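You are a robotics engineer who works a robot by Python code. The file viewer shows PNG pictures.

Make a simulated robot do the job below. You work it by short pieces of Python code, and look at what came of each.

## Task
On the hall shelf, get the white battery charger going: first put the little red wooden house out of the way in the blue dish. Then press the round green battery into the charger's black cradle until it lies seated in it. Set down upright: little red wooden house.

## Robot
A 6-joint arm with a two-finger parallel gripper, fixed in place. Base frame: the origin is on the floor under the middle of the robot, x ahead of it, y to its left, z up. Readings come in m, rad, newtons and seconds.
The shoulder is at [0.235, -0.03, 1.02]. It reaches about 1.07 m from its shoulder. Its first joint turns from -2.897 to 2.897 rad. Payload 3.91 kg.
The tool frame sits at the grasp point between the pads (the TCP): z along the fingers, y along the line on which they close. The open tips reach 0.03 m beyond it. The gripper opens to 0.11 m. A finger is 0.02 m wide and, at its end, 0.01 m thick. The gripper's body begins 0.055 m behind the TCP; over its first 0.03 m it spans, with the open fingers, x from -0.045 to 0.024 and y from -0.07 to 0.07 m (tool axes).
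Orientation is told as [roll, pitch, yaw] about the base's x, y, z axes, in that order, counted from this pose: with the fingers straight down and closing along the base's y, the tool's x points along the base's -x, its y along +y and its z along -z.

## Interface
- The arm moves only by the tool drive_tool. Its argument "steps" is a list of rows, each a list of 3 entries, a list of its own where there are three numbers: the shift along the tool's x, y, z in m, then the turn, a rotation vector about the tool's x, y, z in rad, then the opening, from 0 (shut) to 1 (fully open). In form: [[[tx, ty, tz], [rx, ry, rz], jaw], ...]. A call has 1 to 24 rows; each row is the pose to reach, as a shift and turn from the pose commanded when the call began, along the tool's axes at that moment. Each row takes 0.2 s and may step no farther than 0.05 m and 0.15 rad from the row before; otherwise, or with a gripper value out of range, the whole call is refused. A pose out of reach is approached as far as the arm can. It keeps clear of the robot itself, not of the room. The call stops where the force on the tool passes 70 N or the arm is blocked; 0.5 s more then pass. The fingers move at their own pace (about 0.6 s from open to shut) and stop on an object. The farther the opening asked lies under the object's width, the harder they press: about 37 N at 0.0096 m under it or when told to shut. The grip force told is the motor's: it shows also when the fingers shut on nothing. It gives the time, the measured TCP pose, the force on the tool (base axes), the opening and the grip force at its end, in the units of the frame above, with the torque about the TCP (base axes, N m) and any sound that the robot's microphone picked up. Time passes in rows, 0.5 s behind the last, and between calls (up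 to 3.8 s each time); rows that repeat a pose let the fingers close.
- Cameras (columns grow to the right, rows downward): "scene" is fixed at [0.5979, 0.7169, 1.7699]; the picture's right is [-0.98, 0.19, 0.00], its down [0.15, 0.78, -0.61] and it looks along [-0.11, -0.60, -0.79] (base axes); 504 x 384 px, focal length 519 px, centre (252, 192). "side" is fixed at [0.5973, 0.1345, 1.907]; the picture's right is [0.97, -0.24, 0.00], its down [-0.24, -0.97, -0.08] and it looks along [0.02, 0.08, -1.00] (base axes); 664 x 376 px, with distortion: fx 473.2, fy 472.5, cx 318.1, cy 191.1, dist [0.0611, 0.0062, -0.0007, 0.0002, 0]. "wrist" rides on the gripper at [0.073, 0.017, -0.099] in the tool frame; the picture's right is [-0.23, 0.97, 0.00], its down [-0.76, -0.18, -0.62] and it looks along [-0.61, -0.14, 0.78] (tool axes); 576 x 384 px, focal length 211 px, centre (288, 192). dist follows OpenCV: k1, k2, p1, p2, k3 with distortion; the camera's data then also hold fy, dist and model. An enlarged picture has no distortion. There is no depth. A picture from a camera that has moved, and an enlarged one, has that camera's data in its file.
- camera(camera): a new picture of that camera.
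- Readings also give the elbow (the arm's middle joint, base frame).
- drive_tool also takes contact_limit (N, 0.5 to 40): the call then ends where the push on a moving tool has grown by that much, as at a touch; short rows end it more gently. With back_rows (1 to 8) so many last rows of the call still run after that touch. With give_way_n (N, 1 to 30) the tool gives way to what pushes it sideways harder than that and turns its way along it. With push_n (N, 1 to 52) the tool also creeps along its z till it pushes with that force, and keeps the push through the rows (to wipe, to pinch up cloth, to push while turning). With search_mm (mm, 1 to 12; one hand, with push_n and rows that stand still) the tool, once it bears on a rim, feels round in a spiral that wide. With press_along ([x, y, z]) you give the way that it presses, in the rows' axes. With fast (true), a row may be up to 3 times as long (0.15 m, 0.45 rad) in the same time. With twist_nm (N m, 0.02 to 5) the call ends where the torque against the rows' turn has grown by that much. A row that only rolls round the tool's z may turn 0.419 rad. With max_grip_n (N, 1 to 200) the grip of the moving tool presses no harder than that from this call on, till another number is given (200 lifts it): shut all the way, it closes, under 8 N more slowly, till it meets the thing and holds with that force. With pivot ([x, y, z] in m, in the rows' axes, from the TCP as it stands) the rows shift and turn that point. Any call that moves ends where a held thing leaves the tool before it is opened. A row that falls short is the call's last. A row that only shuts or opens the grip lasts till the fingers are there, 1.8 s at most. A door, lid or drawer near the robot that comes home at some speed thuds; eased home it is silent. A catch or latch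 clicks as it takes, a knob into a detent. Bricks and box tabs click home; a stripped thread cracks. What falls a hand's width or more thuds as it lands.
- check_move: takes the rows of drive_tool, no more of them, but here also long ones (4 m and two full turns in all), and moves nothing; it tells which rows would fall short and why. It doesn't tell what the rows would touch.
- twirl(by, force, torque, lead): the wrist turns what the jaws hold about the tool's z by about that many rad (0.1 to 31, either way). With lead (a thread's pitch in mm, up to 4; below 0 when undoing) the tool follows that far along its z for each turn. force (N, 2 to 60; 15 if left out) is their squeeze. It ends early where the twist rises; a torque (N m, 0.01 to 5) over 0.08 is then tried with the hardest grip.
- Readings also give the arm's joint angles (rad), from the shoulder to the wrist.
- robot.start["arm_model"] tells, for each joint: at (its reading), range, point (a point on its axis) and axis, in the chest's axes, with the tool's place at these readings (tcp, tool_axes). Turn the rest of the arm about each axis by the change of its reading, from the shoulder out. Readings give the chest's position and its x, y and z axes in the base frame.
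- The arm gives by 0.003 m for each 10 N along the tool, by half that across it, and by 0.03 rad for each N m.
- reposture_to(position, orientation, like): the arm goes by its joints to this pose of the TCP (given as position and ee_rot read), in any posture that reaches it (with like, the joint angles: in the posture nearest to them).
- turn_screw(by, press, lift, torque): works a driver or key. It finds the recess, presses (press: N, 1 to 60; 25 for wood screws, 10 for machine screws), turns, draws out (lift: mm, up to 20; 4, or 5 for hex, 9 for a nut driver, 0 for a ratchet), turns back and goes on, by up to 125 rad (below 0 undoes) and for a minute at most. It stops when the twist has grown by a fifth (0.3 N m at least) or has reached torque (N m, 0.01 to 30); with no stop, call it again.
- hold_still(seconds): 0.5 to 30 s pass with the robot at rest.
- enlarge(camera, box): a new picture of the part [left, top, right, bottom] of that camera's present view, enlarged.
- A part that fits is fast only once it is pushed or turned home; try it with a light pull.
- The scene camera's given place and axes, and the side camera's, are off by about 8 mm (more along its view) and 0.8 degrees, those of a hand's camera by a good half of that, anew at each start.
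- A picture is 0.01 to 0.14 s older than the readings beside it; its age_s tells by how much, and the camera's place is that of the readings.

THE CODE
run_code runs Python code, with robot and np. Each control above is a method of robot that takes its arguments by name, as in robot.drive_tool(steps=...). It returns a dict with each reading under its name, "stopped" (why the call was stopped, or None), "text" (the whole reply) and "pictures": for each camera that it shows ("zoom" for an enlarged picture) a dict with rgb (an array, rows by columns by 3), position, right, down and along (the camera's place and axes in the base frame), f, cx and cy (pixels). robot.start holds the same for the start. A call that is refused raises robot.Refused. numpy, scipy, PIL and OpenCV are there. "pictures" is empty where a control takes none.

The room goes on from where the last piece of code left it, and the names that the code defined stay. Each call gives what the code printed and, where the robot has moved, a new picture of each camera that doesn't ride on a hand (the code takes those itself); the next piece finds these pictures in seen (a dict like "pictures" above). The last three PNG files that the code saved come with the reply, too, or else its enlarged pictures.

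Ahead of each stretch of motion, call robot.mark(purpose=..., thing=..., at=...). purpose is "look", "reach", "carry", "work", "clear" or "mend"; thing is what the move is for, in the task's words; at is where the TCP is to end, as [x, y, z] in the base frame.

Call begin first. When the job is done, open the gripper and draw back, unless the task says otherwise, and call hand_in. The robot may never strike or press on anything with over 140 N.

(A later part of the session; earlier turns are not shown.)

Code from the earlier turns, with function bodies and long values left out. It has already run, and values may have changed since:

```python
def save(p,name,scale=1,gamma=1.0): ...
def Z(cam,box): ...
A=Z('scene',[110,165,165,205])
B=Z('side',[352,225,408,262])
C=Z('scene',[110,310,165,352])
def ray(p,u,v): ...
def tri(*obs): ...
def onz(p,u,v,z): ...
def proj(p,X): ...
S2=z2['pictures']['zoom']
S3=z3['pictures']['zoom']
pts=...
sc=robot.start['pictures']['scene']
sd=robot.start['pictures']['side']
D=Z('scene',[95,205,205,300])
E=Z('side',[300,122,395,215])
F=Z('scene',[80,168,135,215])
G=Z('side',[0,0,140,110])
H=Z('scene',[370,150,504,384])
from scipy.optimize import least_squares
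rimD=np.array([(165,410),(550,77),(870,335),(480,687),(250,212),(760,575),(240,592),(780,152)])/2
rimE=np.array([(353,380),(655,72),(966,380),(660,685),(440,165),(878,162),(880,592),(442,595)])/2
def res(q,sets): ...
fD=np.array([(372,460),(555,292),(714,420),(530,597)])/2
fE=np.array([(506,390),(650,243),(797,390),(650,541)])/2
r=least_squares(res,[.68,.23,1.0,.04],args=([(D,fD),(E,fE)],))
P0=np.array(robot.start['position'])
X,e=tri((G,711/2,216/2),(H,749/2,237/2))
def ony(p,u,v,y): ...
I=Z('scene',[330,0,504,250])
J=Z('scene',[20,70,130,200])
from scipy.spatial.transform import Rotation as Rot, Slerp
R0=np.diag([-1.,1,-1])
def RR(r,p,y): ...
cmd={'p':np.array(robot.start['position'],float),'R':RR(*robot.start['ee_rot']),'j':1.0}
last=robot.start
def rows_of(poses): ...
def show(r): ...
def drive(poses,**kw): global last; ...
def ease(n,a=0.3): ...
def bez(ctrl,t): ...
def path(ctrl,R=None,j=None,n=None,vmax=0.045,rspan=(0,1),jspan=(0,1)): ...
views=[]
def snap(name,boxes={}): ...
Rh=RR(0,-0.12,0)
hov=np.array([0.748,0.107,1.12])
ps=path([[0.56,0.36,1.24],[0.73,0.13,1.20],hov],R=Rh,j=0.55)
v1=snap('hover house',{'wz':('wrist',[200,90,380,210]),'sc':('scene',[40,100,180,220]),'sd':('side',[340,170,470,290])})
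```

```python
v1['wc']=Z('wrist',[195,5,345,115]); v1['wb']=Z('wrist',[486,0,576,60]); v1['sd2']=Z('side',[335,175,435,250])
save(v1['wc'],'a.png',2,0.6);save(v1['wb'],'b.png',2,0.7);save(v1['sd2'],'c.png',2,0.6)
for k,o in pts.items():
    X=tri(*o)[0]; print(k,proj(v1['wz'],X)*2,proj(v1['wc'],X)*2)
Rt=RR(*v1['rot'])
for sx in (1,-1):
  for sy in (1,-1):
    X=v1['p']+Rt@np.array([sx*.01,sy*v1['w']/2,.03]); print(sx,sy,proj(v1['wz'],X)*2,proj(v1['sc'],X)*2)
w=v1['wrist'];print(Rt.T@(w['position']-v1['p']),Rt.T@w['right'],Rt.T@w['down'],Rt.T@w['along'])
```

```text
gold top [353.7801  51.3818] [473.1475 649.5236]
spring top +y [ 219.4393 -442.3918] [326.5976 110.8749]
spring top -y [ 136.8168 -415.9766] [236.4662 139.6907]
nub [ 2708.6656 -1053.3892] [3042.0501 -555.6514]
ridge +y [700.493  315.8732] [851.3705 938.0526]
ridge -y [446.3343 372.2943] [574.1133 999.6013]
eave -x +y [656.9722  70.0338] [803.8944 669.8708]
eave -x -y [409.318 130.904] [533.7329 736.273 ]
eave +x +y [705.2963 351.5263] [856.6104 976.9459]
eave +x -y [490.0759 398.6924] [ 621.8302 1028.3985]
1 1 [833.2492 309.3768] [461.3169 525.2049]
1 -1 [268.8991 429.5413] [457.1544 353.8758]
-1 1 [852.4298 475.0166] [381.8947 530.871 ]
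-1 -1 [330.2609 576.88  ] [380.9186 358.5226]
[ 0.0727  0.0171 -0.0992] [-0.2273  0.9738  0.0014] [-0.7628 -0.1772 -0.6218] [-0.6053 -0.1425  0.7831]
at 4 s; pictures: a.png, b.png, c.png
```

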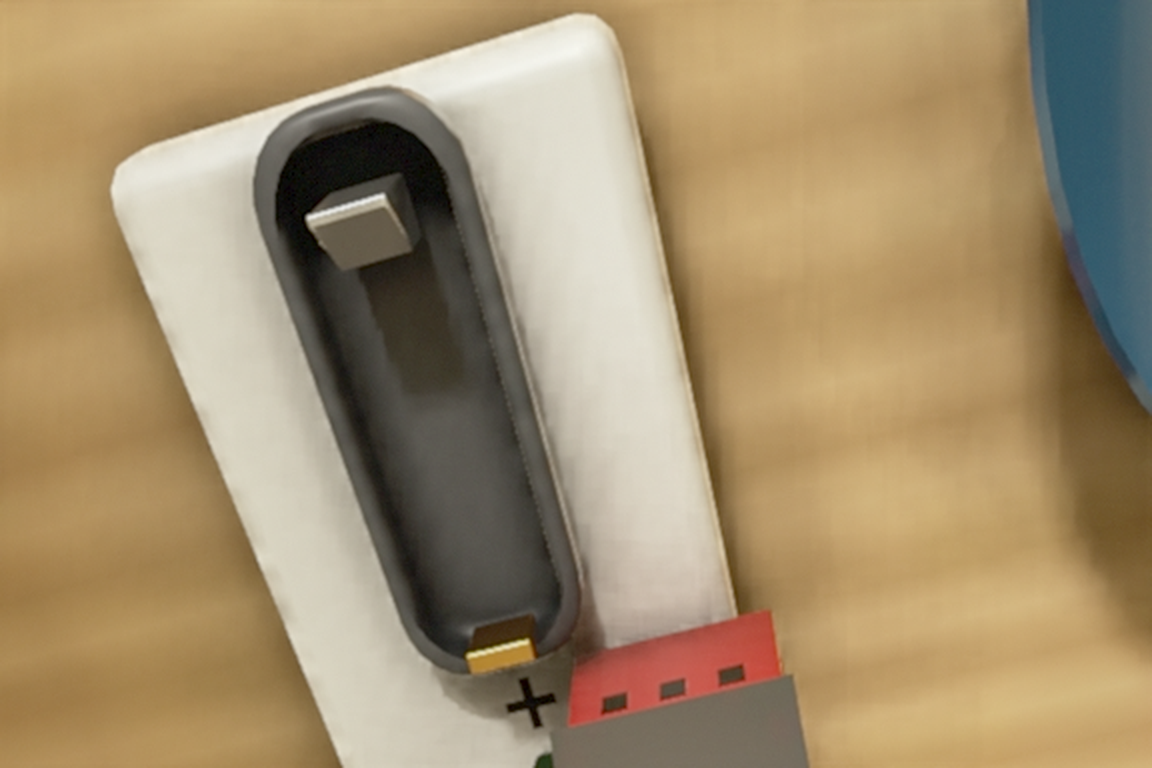

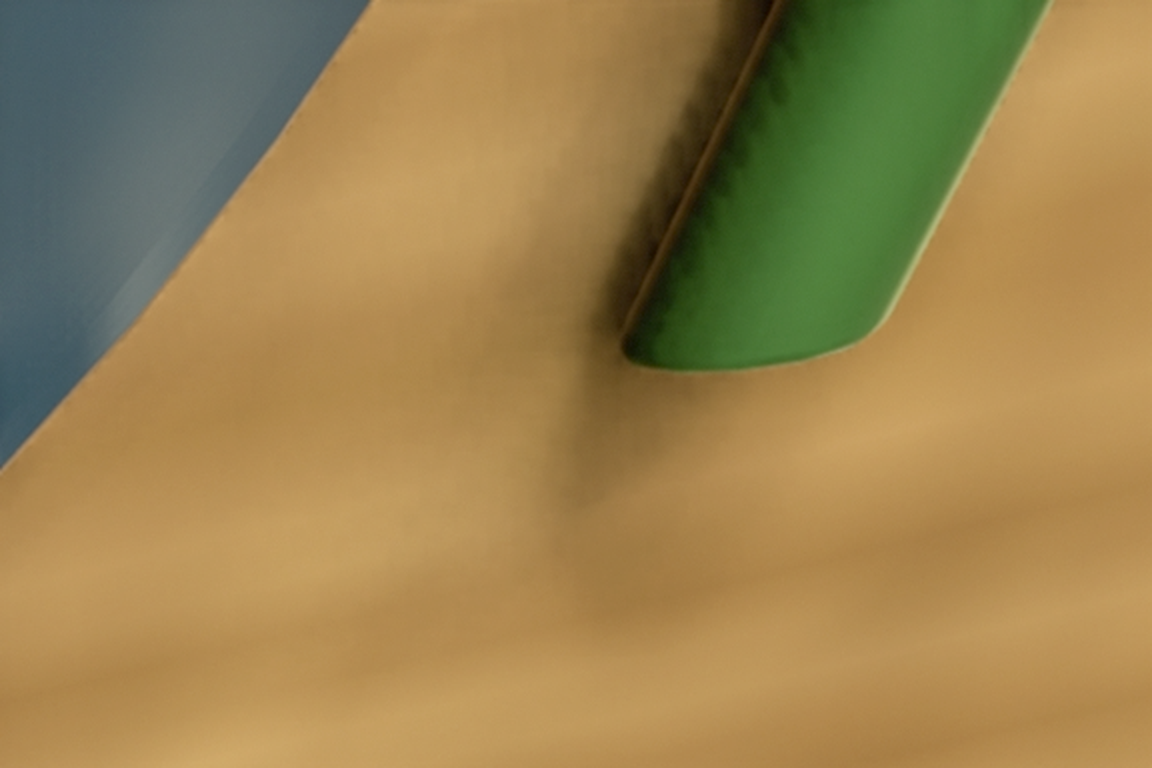

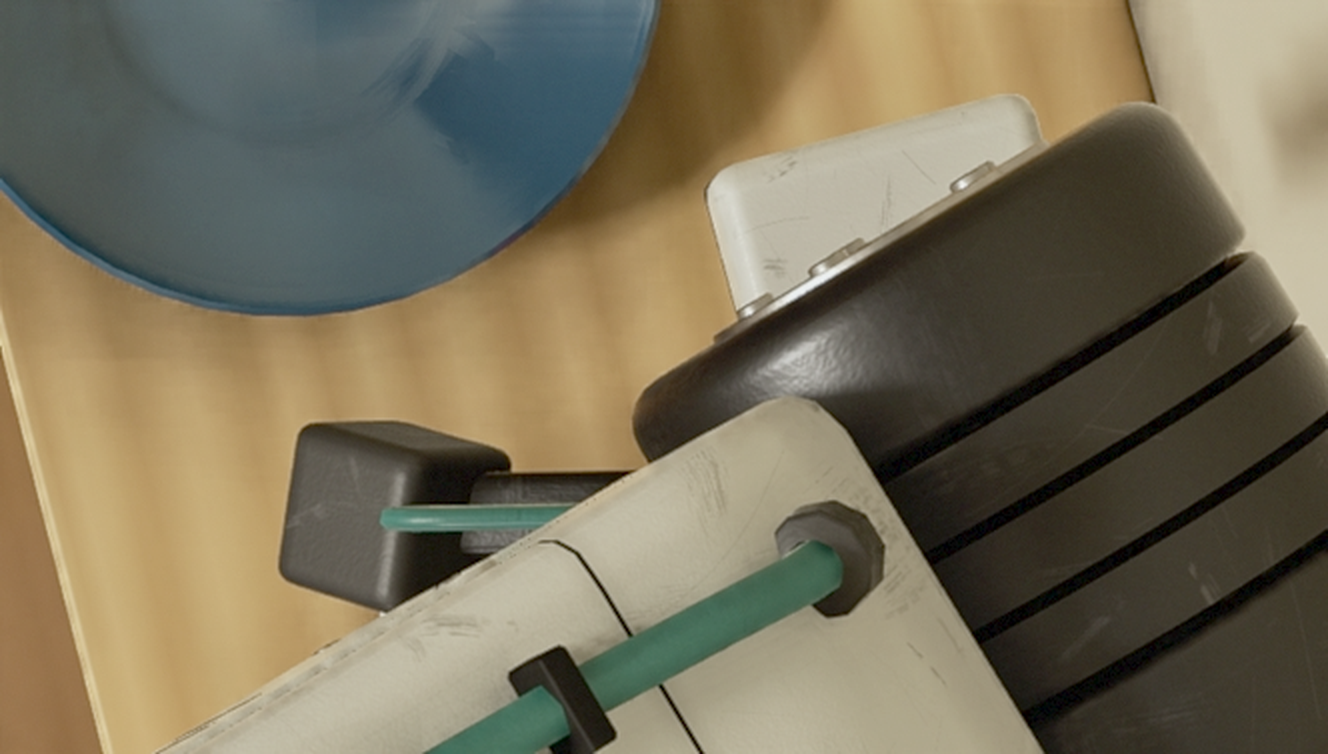

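```python
W0=robot.start['pictures']['wrist']
v0={'p':P0,'rot':robot.start['ee_rot'],'w':robot.start['grip_width']}
# observations: name -> list of (cam, pic, u, v, sigma_px)
OB={}
def ob(n,cam,p,u,v,s=1.0,k=2): OB.setdefault(n,[]).append((cam,p,u/k,v/k,s))
ob('gold','scene',A,138,360);ob('gold','side',B,951,305);ob('gold','wrist',v1['wc'],501,656)
ob('sp+','scene',A,686,275);ob('sp+','side',B,367,403);ob('sp+','wrist',v1['wc'],384,198)
ob('sp-','scene',A,679,203);ob('sp-','side',B,394,507);ob('sp-','wrist',v1['wc'],307,222)
ob('spl+','scene',A,637,335);ob('spl+','side',B,425,388);ob('spl+','wrist',v1['wc'],413,249)
ob('spl-','scene',A,628,264);ob('spl-','side',B,450,487);ob('spl-','wrist',v1['wc'],341,270)
ob('plus','side',B,1054,270);ob('plus','wrist',v1['wc'],531,702)
ob('e-+','scene',F,598,440);ob('e-+','side',S2,322,101,k=1);ob('e-+','wrist',v1['wz'],647,75)
ob('e--','scene',F,592,199);ob('e--','side',B,1013,218);ob('e--','wrist',v1['wz'],424,126)
ob('e++','scene',F,190,500);ob('e++','side',S2,422,77,k=1);ob('e++','wrist',v1['wz'],692,327)
ob('e+-','scene',F,189,259);ob('e+-','side',S2,442,156,k=1);ob('e+-','wrist',v1['wz'],497,367)
ob('b-+','scene',F,640,607);ob('b-+','wrist',v1['wz'],627,15)
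ob('b--','side',B,982,193);ob('b--','wrist',v1['wc'],576,658)
ob('shelf--','scene',v1['sc'],934,140);ob('shelf--','side',sd,353,344,k=1)
ob('shelf--','wrist',W0,212,476)
ob('shelf+-','scene',v1['sc'],216,237);ob('shelf+-','side',sd,470,314,k=1);ob('shelf+-','wrist',v1['wrist'],360,365)
ob('shelf-+','side',sd,281,58,k=1);ob('shelf-+','wrist',W0,623,401)
ob('nub','scene',C,780,350);ob('nub','side',S3,212,227,k=1)
TO=[] # tool point obs: (cam,pic,view,func(params,w),u,v,sigma)
def tip(sx,sy): return lambda t,w: np.array([sx*t[0],sy*(w/2+t[1]),t[2]])
TO+=[('wrist',v1['wz'],v1,tip(1,1),850/2,357/2,1),('wrist',v1['wz'],v1,tip(1,-1),288/2,472/2,1),('wrist',v1['wz'],v1,tip(-1,-1),343/2,606/2,1.5)]
TO+=[('wrist',W0,v0,tip(1,1),742/2,277/2,.7),('wrist',W0,v0,tip(-1,1),741/2,326/2,.7),('wrist',W0,v0,tip(1,-1),427/2,341/2,.7),('wrist',W0,v0,tip(-1,-1),447/2,380/2,.7)]
TO+=[('scene',v1['sc'],v1,lambda t,w:np.array([0,w/2+0.008,t[2]-0.001]),418/2,493/2,3)]
TO+=[('side',G,v0,lambda t,w:np.array([0,-w/2-0.008,t[2]-0.001]),835/2,504/2,5)]
def fix(p,c):
    M=np.array([p['right'],p['down'],p['along']]).T
    U,_,Vt=np.linalg.svd(M);M=U@Vt
    M2=M@Rot.from_rotvec(c[3:]).as_matrix()
    q=dict(p);q.update(position=np.array(p['position'])+M@c[:3],right=M2[:,0],down=M2[:,1],along=M2[:,2]);return q
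CI={'scene':0,'side':1,'wrist':2}
def angres(p,X,u,v,s,floor):
    o,d=ray(p,u,v);e=X-o;L=np.linalg.norm(e);r=np.cross(e/L,d)
    return r/np.hypot(s/p['f'],floor/L)
def BA(extra=None,verbose=True):
    global CAL,PT,TP
    names=[n for n in OB if len(OB[n])>1]
    X0=np.array([tri(*[(p,u,v) for c,p,u,v,s in OB[n]])[0] for n in names])
    def f(x,det=False):
        c=x[:18].reshape(3,6);t=x[18:21];X=x[21:].reshape(-1,3);r=[];lab=[]
        r.append(c[0]/[.005,.005,.008,.008,.008,.008]);r.append(c[1]/[.005,.005,.008,.008,.008,.008]);r.append(c[2]/[.003,.003,.004,.005,.005,.005])
        r.append((t-[.01,0,.03])/[.0007,.0007,.0005]);lab+=['p0','p1','p2','t']
        for n,Xi in zip(names,X):
            for cam,p,u,v,s in OB[n]: r.append(angres(fix(p,c[CI[cam]]),Xi,u,v,s,0.0002 if cam=='wrist' else 0.0001));lab.append(n+' '+cam)
        for cam,p,vw,fn,u,v,s in TO:
            r.append(angres(fix(p,c[CI[cam]]),vw['p']+RR(*vw['rot'])@fn(t,vw['w']),u,v,s,0.0002));lab.append('tool '+cam)
        if extra: r.append(np.array(extra(dict(zip(names,X)))));lab.append('extra')
        return (r,lab) if det else np.concatenate(r)
    s=least_squares(f,np.r_[np.zeros(18),.01,0,.03,X0.ravel()],x_scale=0.001)
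    CAL=s.x[:18].reshape(3,6);TP=s.x[18:21];PT=dict(zip(names,s.x[21:].reshape(-1,3)))
    sdv=np.sqrt(np.diag(np.linalg.inv(s.jac.T@s.jac)))[21:].reshape(-1,3)
    print('cost',s.cost,'\n',CAL,TP)
    for n,e in zip(names,sdv): print(n,PT[n],e)
    for r,l in zip(*f(s.x,True)):
        if np.linalg.norm(r)>2: print('  big',l,r)
def cf(cam,p): return fix(p,CAL[CI[cam]])
BA()
```

```text
cost 11.622833003076934 
 [[ 0.0008  0.0041  0.0056 -0.0128 -0.0028 -0.0059]
 [ 0.0004 -0.0004 -0.0026 -0.0007  0.0026  0.0049]
 [-0.0017 -0.0032 -0.0034  0.0039 -0.0005 -0.0032]] [0.0095 0.0007 0.03  ]
gold [0.7381 0.0789 0.9838] [0.001  0.0005 0.0019]
sp+ [0.6809 0.0839 0.9911] [0.0009 0.0005 0.002 ]
sp- [0.681  0.0738 0.9906] [0.0009 0.0006 0.002 ]
spl+ [0.6875 0.0835 0.9821] [0.0009 0.0005 0.002 ]
spl- [0.6876 0.0738 0.9819] [0.0009 0.0006 0.002 ]
plus [0.7505 0.079  0.9715] [0.0012 0.0006 0.0029]
e-+ [0.7425 0.1216 1.0057] [0.001  0.0005 0.0018]
e-- [0.7425 0.0866 1.0052] [0.001  0.0005 0.0018]
e++ [0.7871 0.1213 1.0051] [0.0011 0.0005 0.0018]
e+- [0.7875 0.0862 1.0041] [0.0012 0.0005 0.0018]
b-+ [0.7449 0.1199 0.9721] [0.0011 0.0006 0.002 ]
b-- [0.7458 0.0879 0.9703] [0.0012 0.0005 0.003 ]
shelf-- [ 0.612  -0.1012  0.9461] [0.0013 0.0029 0.0038]
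shelf+- [ 0.8519 -0.1005  0.9449] [0.002  0.0028 0.0038]
shelf-+ [0.6112 0.5003 0.9392] [0.0025 0.0021 0.0047]
nub [0.6955 0.3681 0.9572] [0.0012 0.0011 0.0025]
  big p0 [ 0.1544  0.8208  0.6956 -1.5945 -0.3533 -0.7317]
at 4 s; pictures: none, as the robot has not moved
```

```python
v1['wl']=Z('wrist',[95,230,245,330]); v1['wr']=Z('wrist',[345,190,510,300]); v1['sc2']=Z('scene',[62,115,122,182])
save(v1['wl'],'a.png',2,0.6);save(v1['wr'],'b.png',2,0.6);save(v1['sc2'],'c.png',2,0.6)
```

```text
at 4 s; pictures: a.png, b.png, c.png
```

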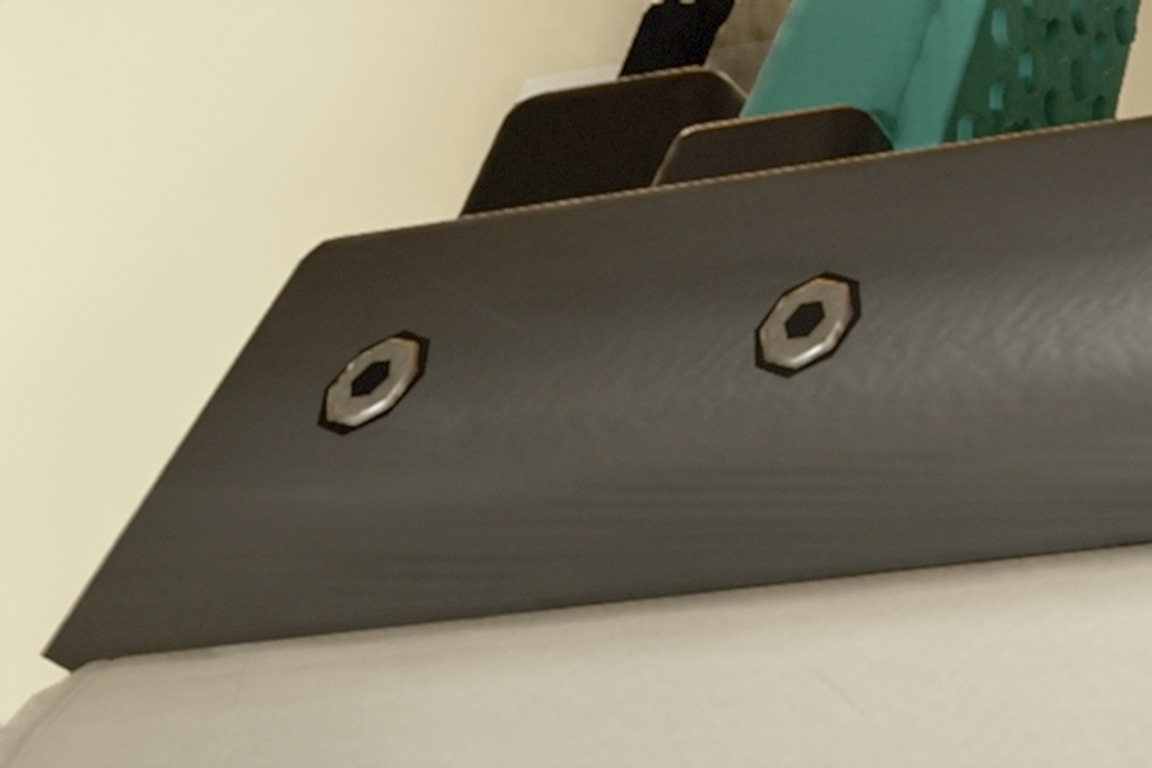

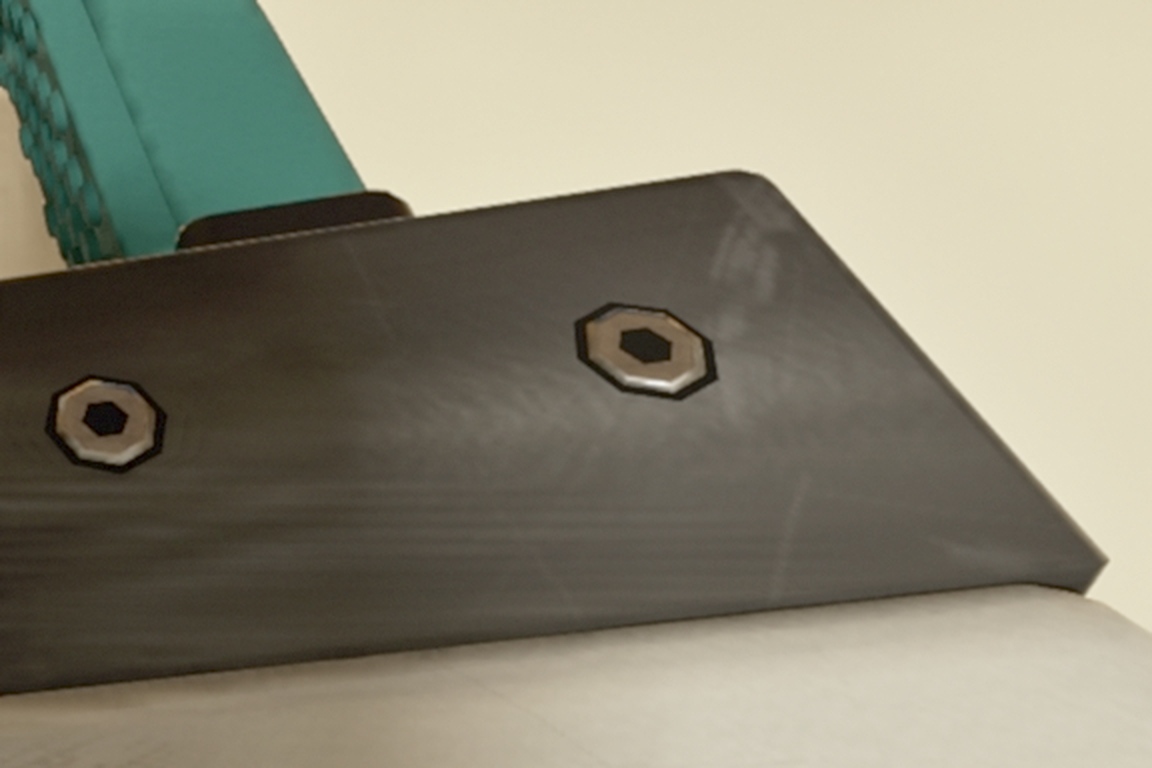

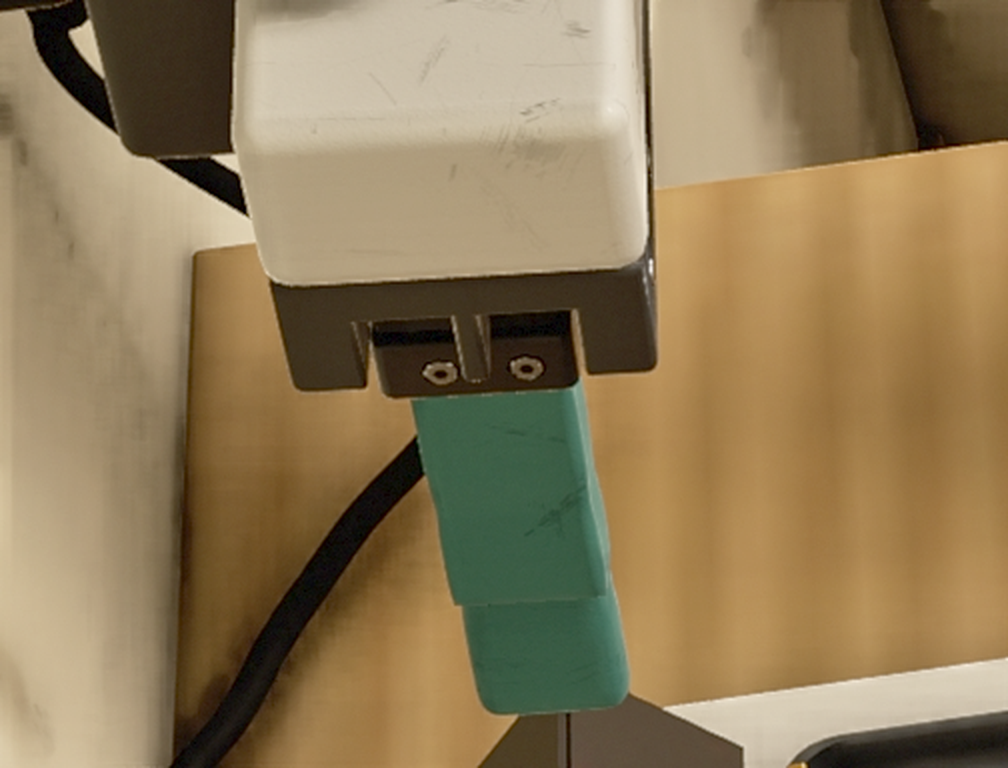

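```python
# tool params: 0 hx,1 dy,2 tz,3 screw x,4 screw y1,5 screw y2,6 screw z,7 rail y,8 rail z,9 rail top z, 10 fscrew x, 11 fscrew dy, 12 fscrew z
T0=np.array([.01,0,.03,.0245,.029,.055,-.065,.066,-.055,-.078,.006,.016,-.05]);TS=np.array([.0007,.0007,.0005,.0005,.01,.01,.01,.01,.0005,.01,.01,.01,.01])
def scr(sx,sy,i): return lambda t,w:np.array([sx*t[3],sy*t[i],t[6]])
def rail(sx,sy,i): return lambda t,w:np.array([sx*(t[3]-.0005),sy*t[7],t[i]])
def fs(sx,sy): return lambda t,w:np.array([sx*t[10],sy*(w/2+t[11]),t[12]])
def to(cam,p,vw,fn,u,v,s=1): TO.append((cam,p,vw,fn,u/2,v/2,s))
to('wrist',v1['wl'],v1,scr(1,-1,5),370,378);to('wrist',v1['wl'],v1,scr(1,-1,4),804,320)
to('wrist',v1['wr'],v1,scr(1,1,4),105,419);to('wrist',v1['wr'],v1,scr(1,1,5),646,346)
to('wrist',v1['wl'],v1,rail(1,-1,8),313,242,2);to('wrist',v1['wr'],v1,rail(1,1,8),759,166,2)
to('wrist',v1['wl'],v1,rail(1,-1,9),42,655,4);to('wrist',v1['wr'],v1,rail(1,1,9),1109,560,4)
to('scene',v1['sc2'],v1,rail(-1,1,8),295,392,2);to('scene',v1['sc2'],v1,rail(1,1,8),659,371,2)
to('scene',v1['sc2'],v1,scr(1,1,5),651,266,2)
to('scene',v1['sc2'],v1,fs(-1,1),440,373);to('scene',v1['sc2'],v1,fs(1,1),526,368)
to('side',G,v0,fs(-1,-1),687,396);to('side',G,v0,fs(1,-1),630,410)
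to('side',G,v0,scr(-1,-1,4),689,114);to('side',G,v0,scr(-1,-1,5),711,216)
to('scene',H,v0,scr(-1,-1,5),749,237);to('scene',H,v0,scr(-1,1,4),841,435);to('scene',H,v0,scr(-1,1,5),871,499)
def BA(extra=None,verbose=True):
    global CAL,PT,TP
    names=[n for n in OB if len(OB[n])>1];nt=len(T0)
    X0=np.array([tri(*[(p,u,v) for c,p,u,v,s in OB[n]])[0] for n in names])
    def f(x,det=False):
        c=x[:18].reshape(3,6);t=x[18:18+nt];X=x[18+nt:].reshape(-1,3);r=[];lab=[];cache={}
        def fx(cam,p):
            if id(p) not in cache: cache[id(p)]=fix(p,c[CI[cam]])
            return cache[id(p)]
        r.append(c[0]/[.005,.005,.008,.008,.008,.008]);r.append(c[1]/[.005,.005,.008,.008,.008,.008]);r.append(c[2]/[.003,.003,.004,.005,.005,.005])
        r.append((t-T0)/TS);lab+=['p0','p1','p2','t']
        for n,Xi in zip(names,X):
            for cam,p,u,v,s in OB[n]: r.append(angres(fx(cam,p),Xi,u,v,s,0.0002 if cam=='wrist' else 0.0001));lab.append(n+' '+cam)
        for i,(cam,p,vw,fn,u,v,s) in enumerate(TO):
            r.append(angres(fx(cam,p),vw['p']+RR(*vw['rot'])@fn(t,vw['w']),u,v,s,0.0002));lab.append('tool %d '%i+cam)
        if extra: r.append(np.array(extra(dict(zip(names,X)))));lab.append('extra')
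        return (r,lab) if det else np.concatenate(r)
    s=least_squares(f,np.r_[np.zeros(18),T0,X0.ravel()],x_scale=0.001,max_nfev=12)
    CAL=s.x[:18].reshape(3,6);TP=s.x[18:18+nt];PT=dict(zip(names,s.x[18+nt:].reshape(-1,3)))
    sdv=np.sqrt(np.diag(np.linalg.inv(s.jac.T@s.jac)))[18+nt:].reshape(-1,3)
    print('cost',s.cost,'\n',CAL,TP)
    for n,e in zip(names,sdv): print(n,PT[n],e)
    for r,l in zip(*f(s.x,True)):
        if np.linalg.norm(r)>2: print('  big',l,r)
BA()
r=least_squares(res,[.68,.23,1.0,.07],args=([(cf('scene',D),rimD),(cf('side',E),rimE)],));print('rim',r.x,r.fun)
r=least_squares(res,[.68,.23,1.0,.04],args=([(cf('scene',D),fD),(cf('side',E),fE)],));print('floor',r.x,r.fun)
```

```text
cost 21.15991571291645 
 [[ 0.0051  0.0109  0.0084 -0.0072 -0.007   0.0008]
 [-0.0018  0.0008 -0.0015  0.0008  0.0044  0.0065]
 [-0.0016 -0.0026 -0.0043  0.0067 -0.0011 -0.0019]] [ 0.0095  0.0009  0.0299  0.0238  0.0252  0.0458 -0.0637  0.0549 -0.055
 -0.0738  0.0055  0.0164 -0.048 ]
gold [0.7372 0.0791 0.9845] [0.0006 0.0004 0.0011]
sp+ [0.6802 0.0841 0.9913] [0.0006 0.0004 0.0012]
sp- [0.6803 0.074  0.9908] [0.0006 0.0004 0.0012]
spl+ [0.6867 0.0838 0.9823] [0.0006 0.0004 0.0012]
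spl- [0.6869 0.074  0.9823] [0.0006 0.0004 0.0012]
plus [0.7497 0.0792 0.972 ] [0.0008 0.0005 0.0024]
e-+ [0.7417 0.1217 1.0061] [0.0006 0.0004 0.0009]
e-- [0.7416 0.0867 1.0057] [0.0006 0.0004 0.001 ]
e++ [0.7862 0.1214 1.0058] [0.0006 0.0004 0.0009]
e+- [0.7865 0.0864 1.005 ] [0.0006 0.0005 0.001 ]
b-+ [0.7441 0.1201 0.9729] [0.0007 0.0005 0.0011]
b-- [0.7451 0.088  0.9707] [0.0008 0.0004 0.0026]
shelf-- [ 0.6111 -0.1007  0.947 ] [0.001  0.0027 0.0032]
shelf+- [ 0.8503 -0.0999  0.9478] [0.0014 0.0026 0.003 ]
shelf-+ [0.6114 0.5005 0.9381] [0.0023 0.002  0.0044]
nub [0.6955 0.3681 0.9571] [0.0007 0.0004 0.0011]
  big p0 [ 1.0117  2.1711  1.0504 -0.8998 -0.8729  0.0996]
  big p2 [-0.5341 -0.8512 -1.0769  1.3463 -0.2248 -0.3724]
  big t [-0.6799  1.3055 -0.2173 -1.4114 -0.3843 -0.9198  0.1345 -1.1061  0.0236
  0.4232 -0.0458  0.0424  0.1968]
rim [0.6835 0.2371 0.984  0.0747] [-0.0002 -0.     -0.0001  0.0004 -0.0002 -0.0001 -0.0007  0.0001 -0.0003
  0.0004 -0.0001  0.0003 -0.0003  0.0007 -0.      0.0002]
floor [0.6834 0.2374 0.9526 0.0374] [-0.0004  0.0007  0.0001  0.0007 -0.0011  0.0004 -0.0006  0.0002]
at 4 s; pictures: none, as the robot has not moved
```

```python
gh=np.array([0.763,0.104,1.015])
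robot.mark(purpose='reach',thing='little red wooden house',at=list(gh))
drive(path([gh],n=6))
v2=snap('grasp house',{'wz':('wrist',[190,60,400,200]),'wc':('wrist',[160,0,325,110]),'sc':('scene',[70,150,170,225])})
save(v2['wc'],'a.png',2,0.6);save(v2['wz'],'b.png',2,0.7);save(v2['sc'],'c.png',2,0.6)
for n in ('gold','plus','e-+','e--','b-+','b--'): print(n,proj(cf('wrist',v2['wz']),PT[n])*2)
```

```text
time: 5.7
position: [0.763, 0.1063, 1.0157]
ee_rot: [-0.002, -0.118, 0.003]
force: [-0.3, -0.4, 0.6]
torque: [0.0, 0.0, -0.02]
grip_width: 0.0609
grasp_force: 0.1
joint angles: [-0.262, 0.243, 0.0, 1.929, -0.042, 0.859, 0.284]
elbow: [0.3745, 0.0054, 1.4263]
joints allow a turn about the tool's z of: [2.618, -3.316]
chest position: [0.2353, 0.0005, 1.0195]
chest axes: [[1.0, 0.0, -0.0001], [0.0, 1.0, 0.0], [0.0001, 0.0, 1.0]]
gold [287.3136 428.9055]
plus [334.4963 460.7123]
e-+ [667.7077 489.3169]
e-- [343.561  552.0841]
b-+ [630.0787 359.3224]
b-- [387.6901 411.4673]
at 6 s; pictures: scene, side, a.png, b.png, c.png
```

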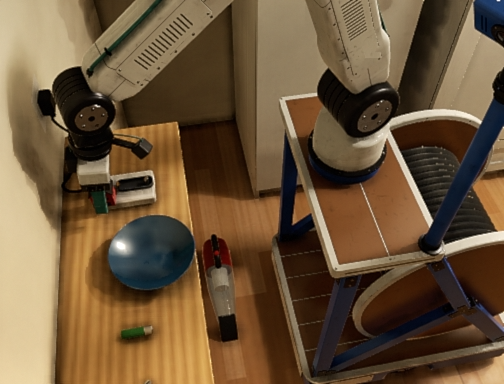

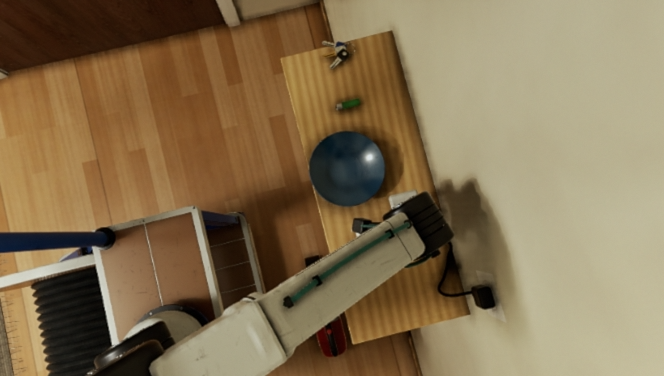

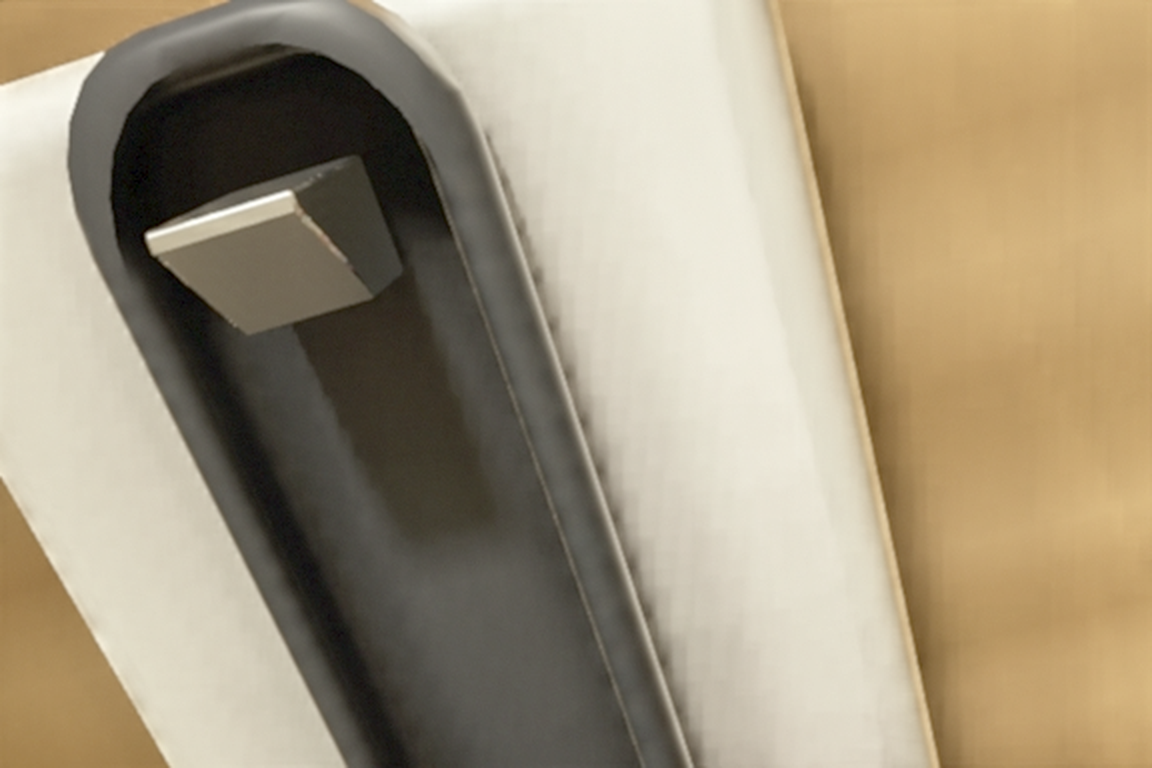

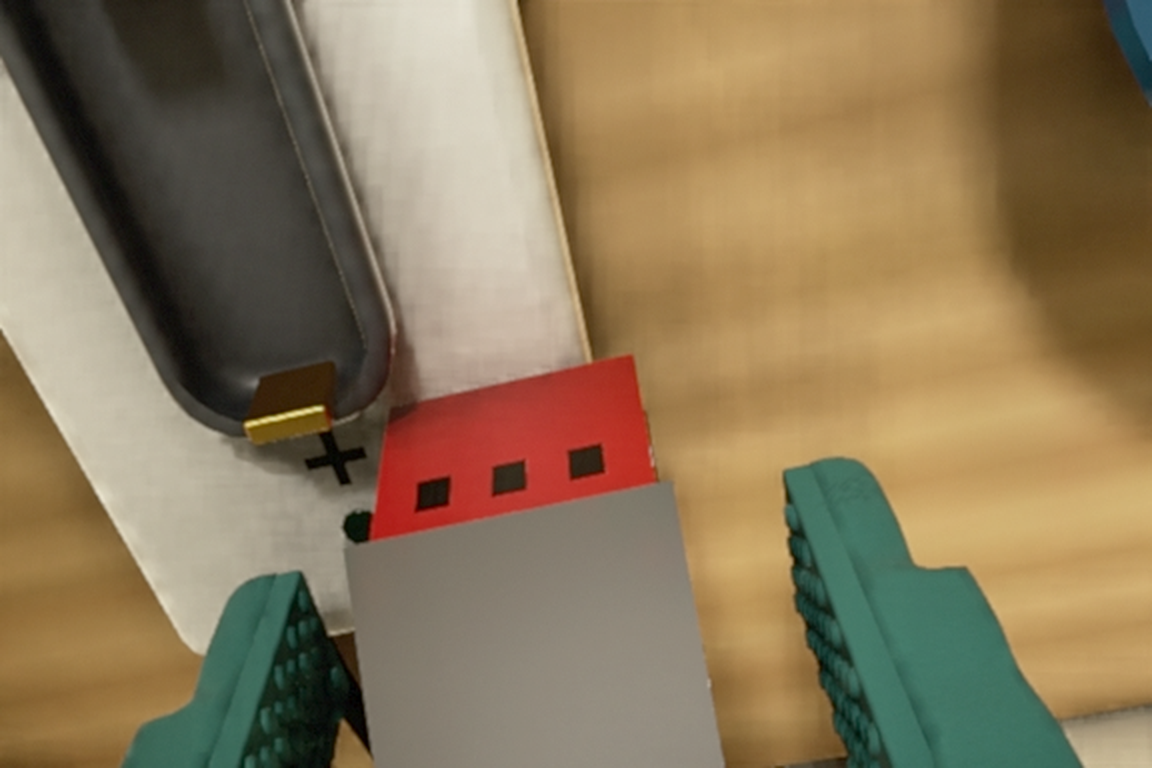

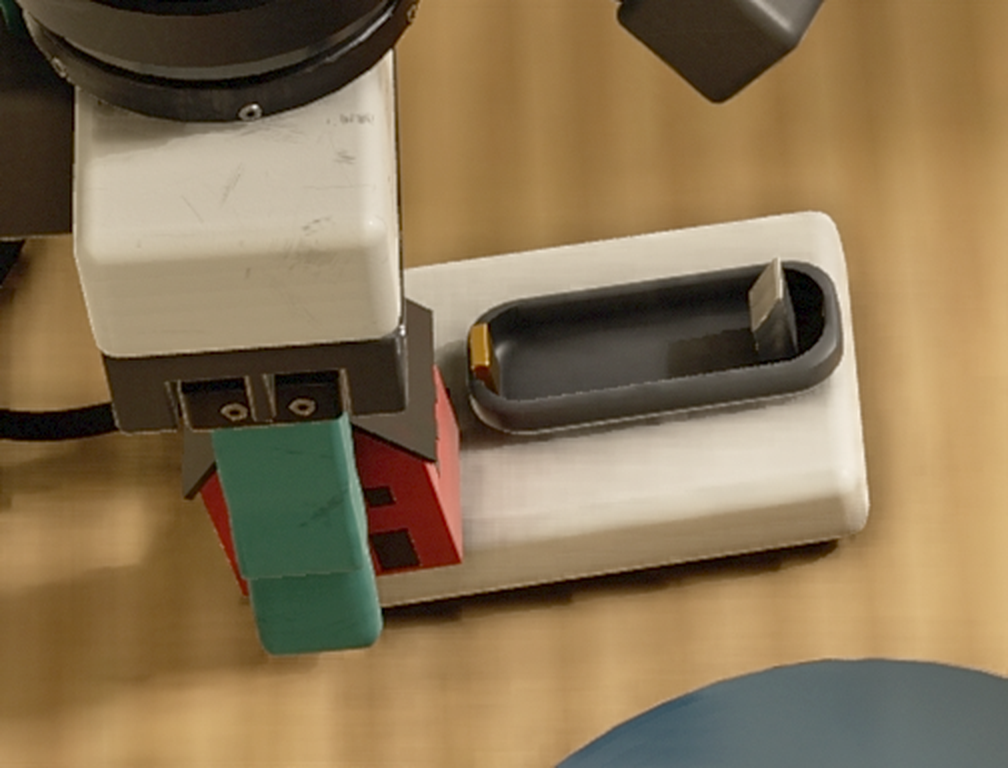

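```python
ob('gold','wrist',v2['wz'],287,426);ob('plus','wrist',v2['wz'],335,459);ob('e-+','wrist',v2['wz'],672,482);ob('e--','wrist',v2['wz'],344,547);ob('b-+','wrist',v2['wz'],633,355);ob('b--','wrist',v2['wz'],390,409)
ob('sp+','wrist',v2['wc'],293,199,2);ob('sp-','wrist',v2['wc'],148,244,2);ob('spl+','wrist',v2['wc'],373,297,2);ob('spl-','wrist',v2['wc'],247,335,2)
to('scene',v2['sc'],v2,fs(-1,1),234,411);to('scene',v2['sc'],v2,fs(1,1),302,407)
g2=gh+[0,-0.001,0]
drive([(g2,Rh,0.42),(g2,Rh,0.0)],max_grip_n=16)
v3=snap('held house',{'wz':('wrist',[190,60,400,200])})
save(v3['wz'],'b.png',2,0.7)
```

```text
time: 7.6
position: [0.763, 0.104, 1.0141]
ee_rot: [-0.002, -0.118, 0.004]
force: [-0.6, 0.1, 0.0]
torque: [0.02, 0.0, 0.02]
grip_width: 0.0316
grasp_force: 9.7
joint angles: [-0.26, 0.243, 0.0, 1.927, -0.04, 0.859, 0.283]
elbow: [0.3733, 0.0069, 1.4263]
joints allow a turn about the tool's z of: [2.618, -3.316]
chest position: [0.2353, 0.0005, 1.0195]
chest axes: [[1.0, 0.0, -0.0001], [0.0, 1.0, 0.0], [0.0001, 0.0, 1.0]]
at 8 s; pictures: scene, side, b.png
```

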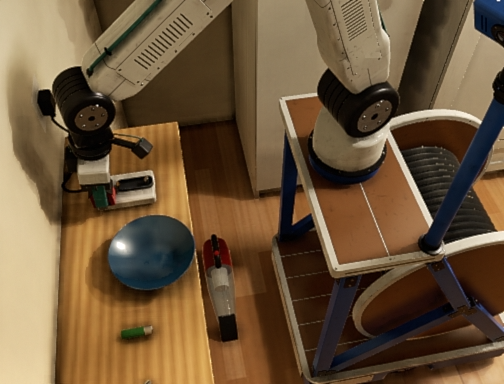

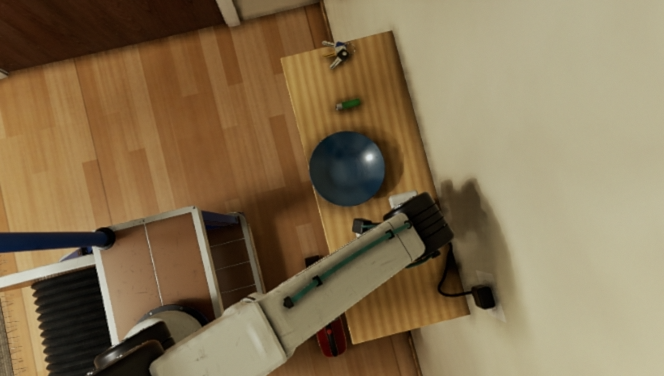

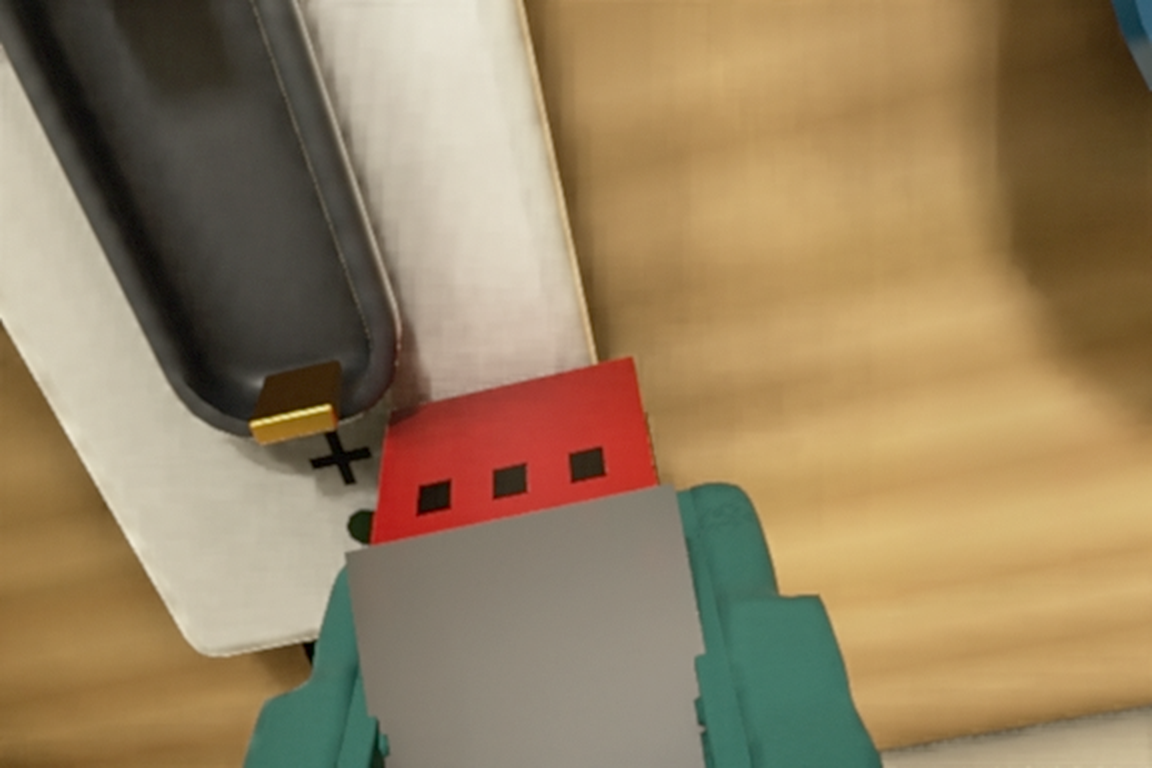

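```python
v1['c']=hov.copy();v2['c']=gh.copy();v3['c']=g2.copy()
pl=np.array([0.6825,0.237,0.996])
robot.mark(purpose='carry',thing='little red wooden house',at=list(pl))
drive(path([g2+[-0.003,0,0.075],pl+[0,0,0.10],pl+[0,0,0.008]],n=11))
print(last['grip_width'])
if last['stopped'] is None and last['grip_width']>0.028:
    drive([(pl+[0,0,dz],Rh,0.0) for dz in (0.005,0.003,0.0015,0,-0.0015,-0.003,-0.0045,-0.006)],contact_limit=3)
v4=snap('house in dish',{'sc':('scene',[95,195,205,300])})
save(v4['wrist'],'a.png',2,0.7);save(v4['sc'],'b.png',2,0.7)
```

```text
time: 10.2
position: [0.6817, 0.2378, 1.0035]
ee_rot: [-0.002, -0.116, 0.003]
force: [-0.3, 0.8, -0.9]
torque: [0.0, -0.03, -0.01]
grip_width: 0.0313
grasp_force: 14.5
joint angles: [-0.565, 0.216, 0.0, 1.998, -0.086, 0.833, 0.618]
elbow: [0.3468, 0.0402, 1.4316]
joints allow a turn about the tool's z of: [2.269, -3.491]
chest position: [0.2353, 0.0006, 1.0195]
chest axes: [[1.0, 0.0, -0.0001], [0.0, 1.0, 0.0], [0.0001, 0.0, 1.0]]
0.0313
time: 11.9
position: [0.6835, 0.2363, 0.9962]
ee_rot: [-0.003, -0.117, 0.001]
force: [-0.4, -0.7, 0.5]
torque: [0.0, -0.04, 0.0]
grip_width: 0.0313
grasp_force: 14.5
joint angles: [-0.564, 0.223, 0.0, 2.005, -0.087, 0.815, 0.618]
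elbow: [0.3514, 0.0416, 1.4303]
joints allow a turn about the tool's z of: [2.269, -3.491]
chest position: [0.2353, 0.0005, 1.0195]
chest axes: [[1.0, 0.0, -0.0001], [0.0, 1.0, 0.0], [0.0001, 0.0, 1.0]]
stopped in row 6: the force on the tool changed by as much as was asked; the commanded pose now lies on the row's line, as far along as the tool got
at 12 s; pictures: scene, side, a.png, b.png
```

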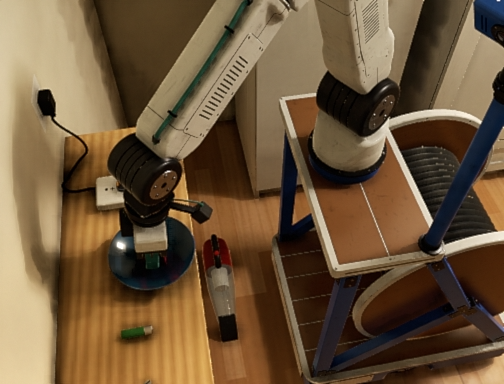

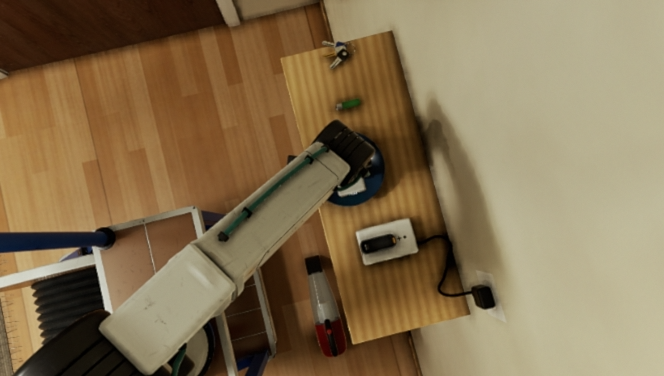

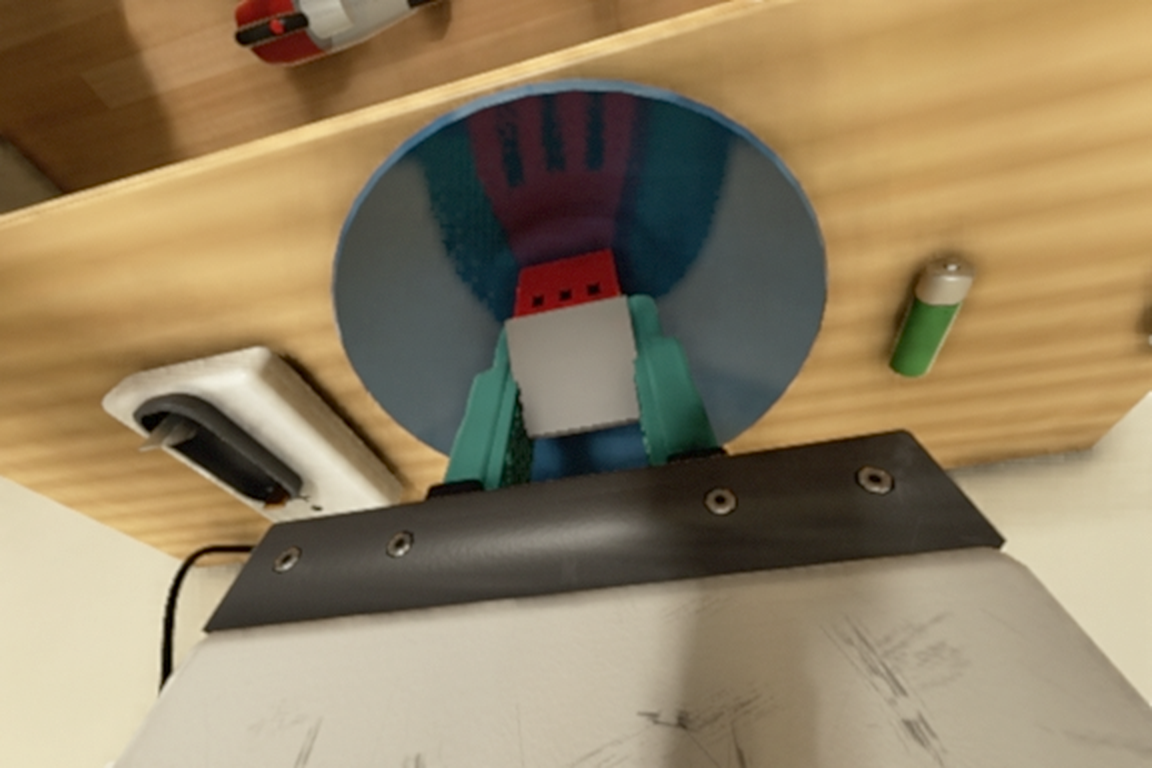

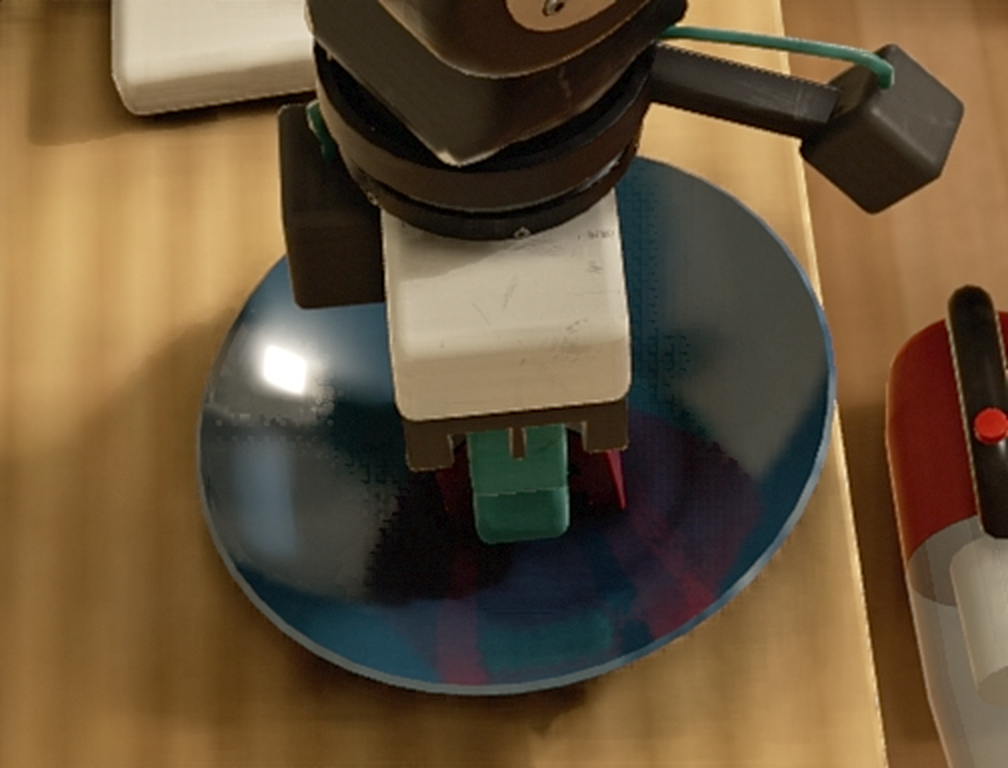

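```python
cmd.update(p=np.array([0.6825,0.237,0.9958]),R=Rh);v4['c']=cmd['p'].copy()
v4['wb']=Z('wrist',[420,120,520,195]);v4['wc']=Z('wrist',[50,170,180,265]);v4['sd']=Z('side',[350,213,425,270])
save(v4['wb'],'a.png',2,0.7);save(v4['wc'],'b.png',2,0.55);save(v4['sd'],'c.png',2,0.6)
print(ony(cf('scene',v4['sc']),963/2,105/2,0.237+0.012)-cmd['p'],ony(cf('scene',v4['sc']),940/2,172/2,0.237+0.036)-cmd['p'])
```

```text
[-0.1105  0.012   0.0972] [-0.1031  0.036   0.1085]
at 12 s; pictures: a.png, b.png, c.png
```

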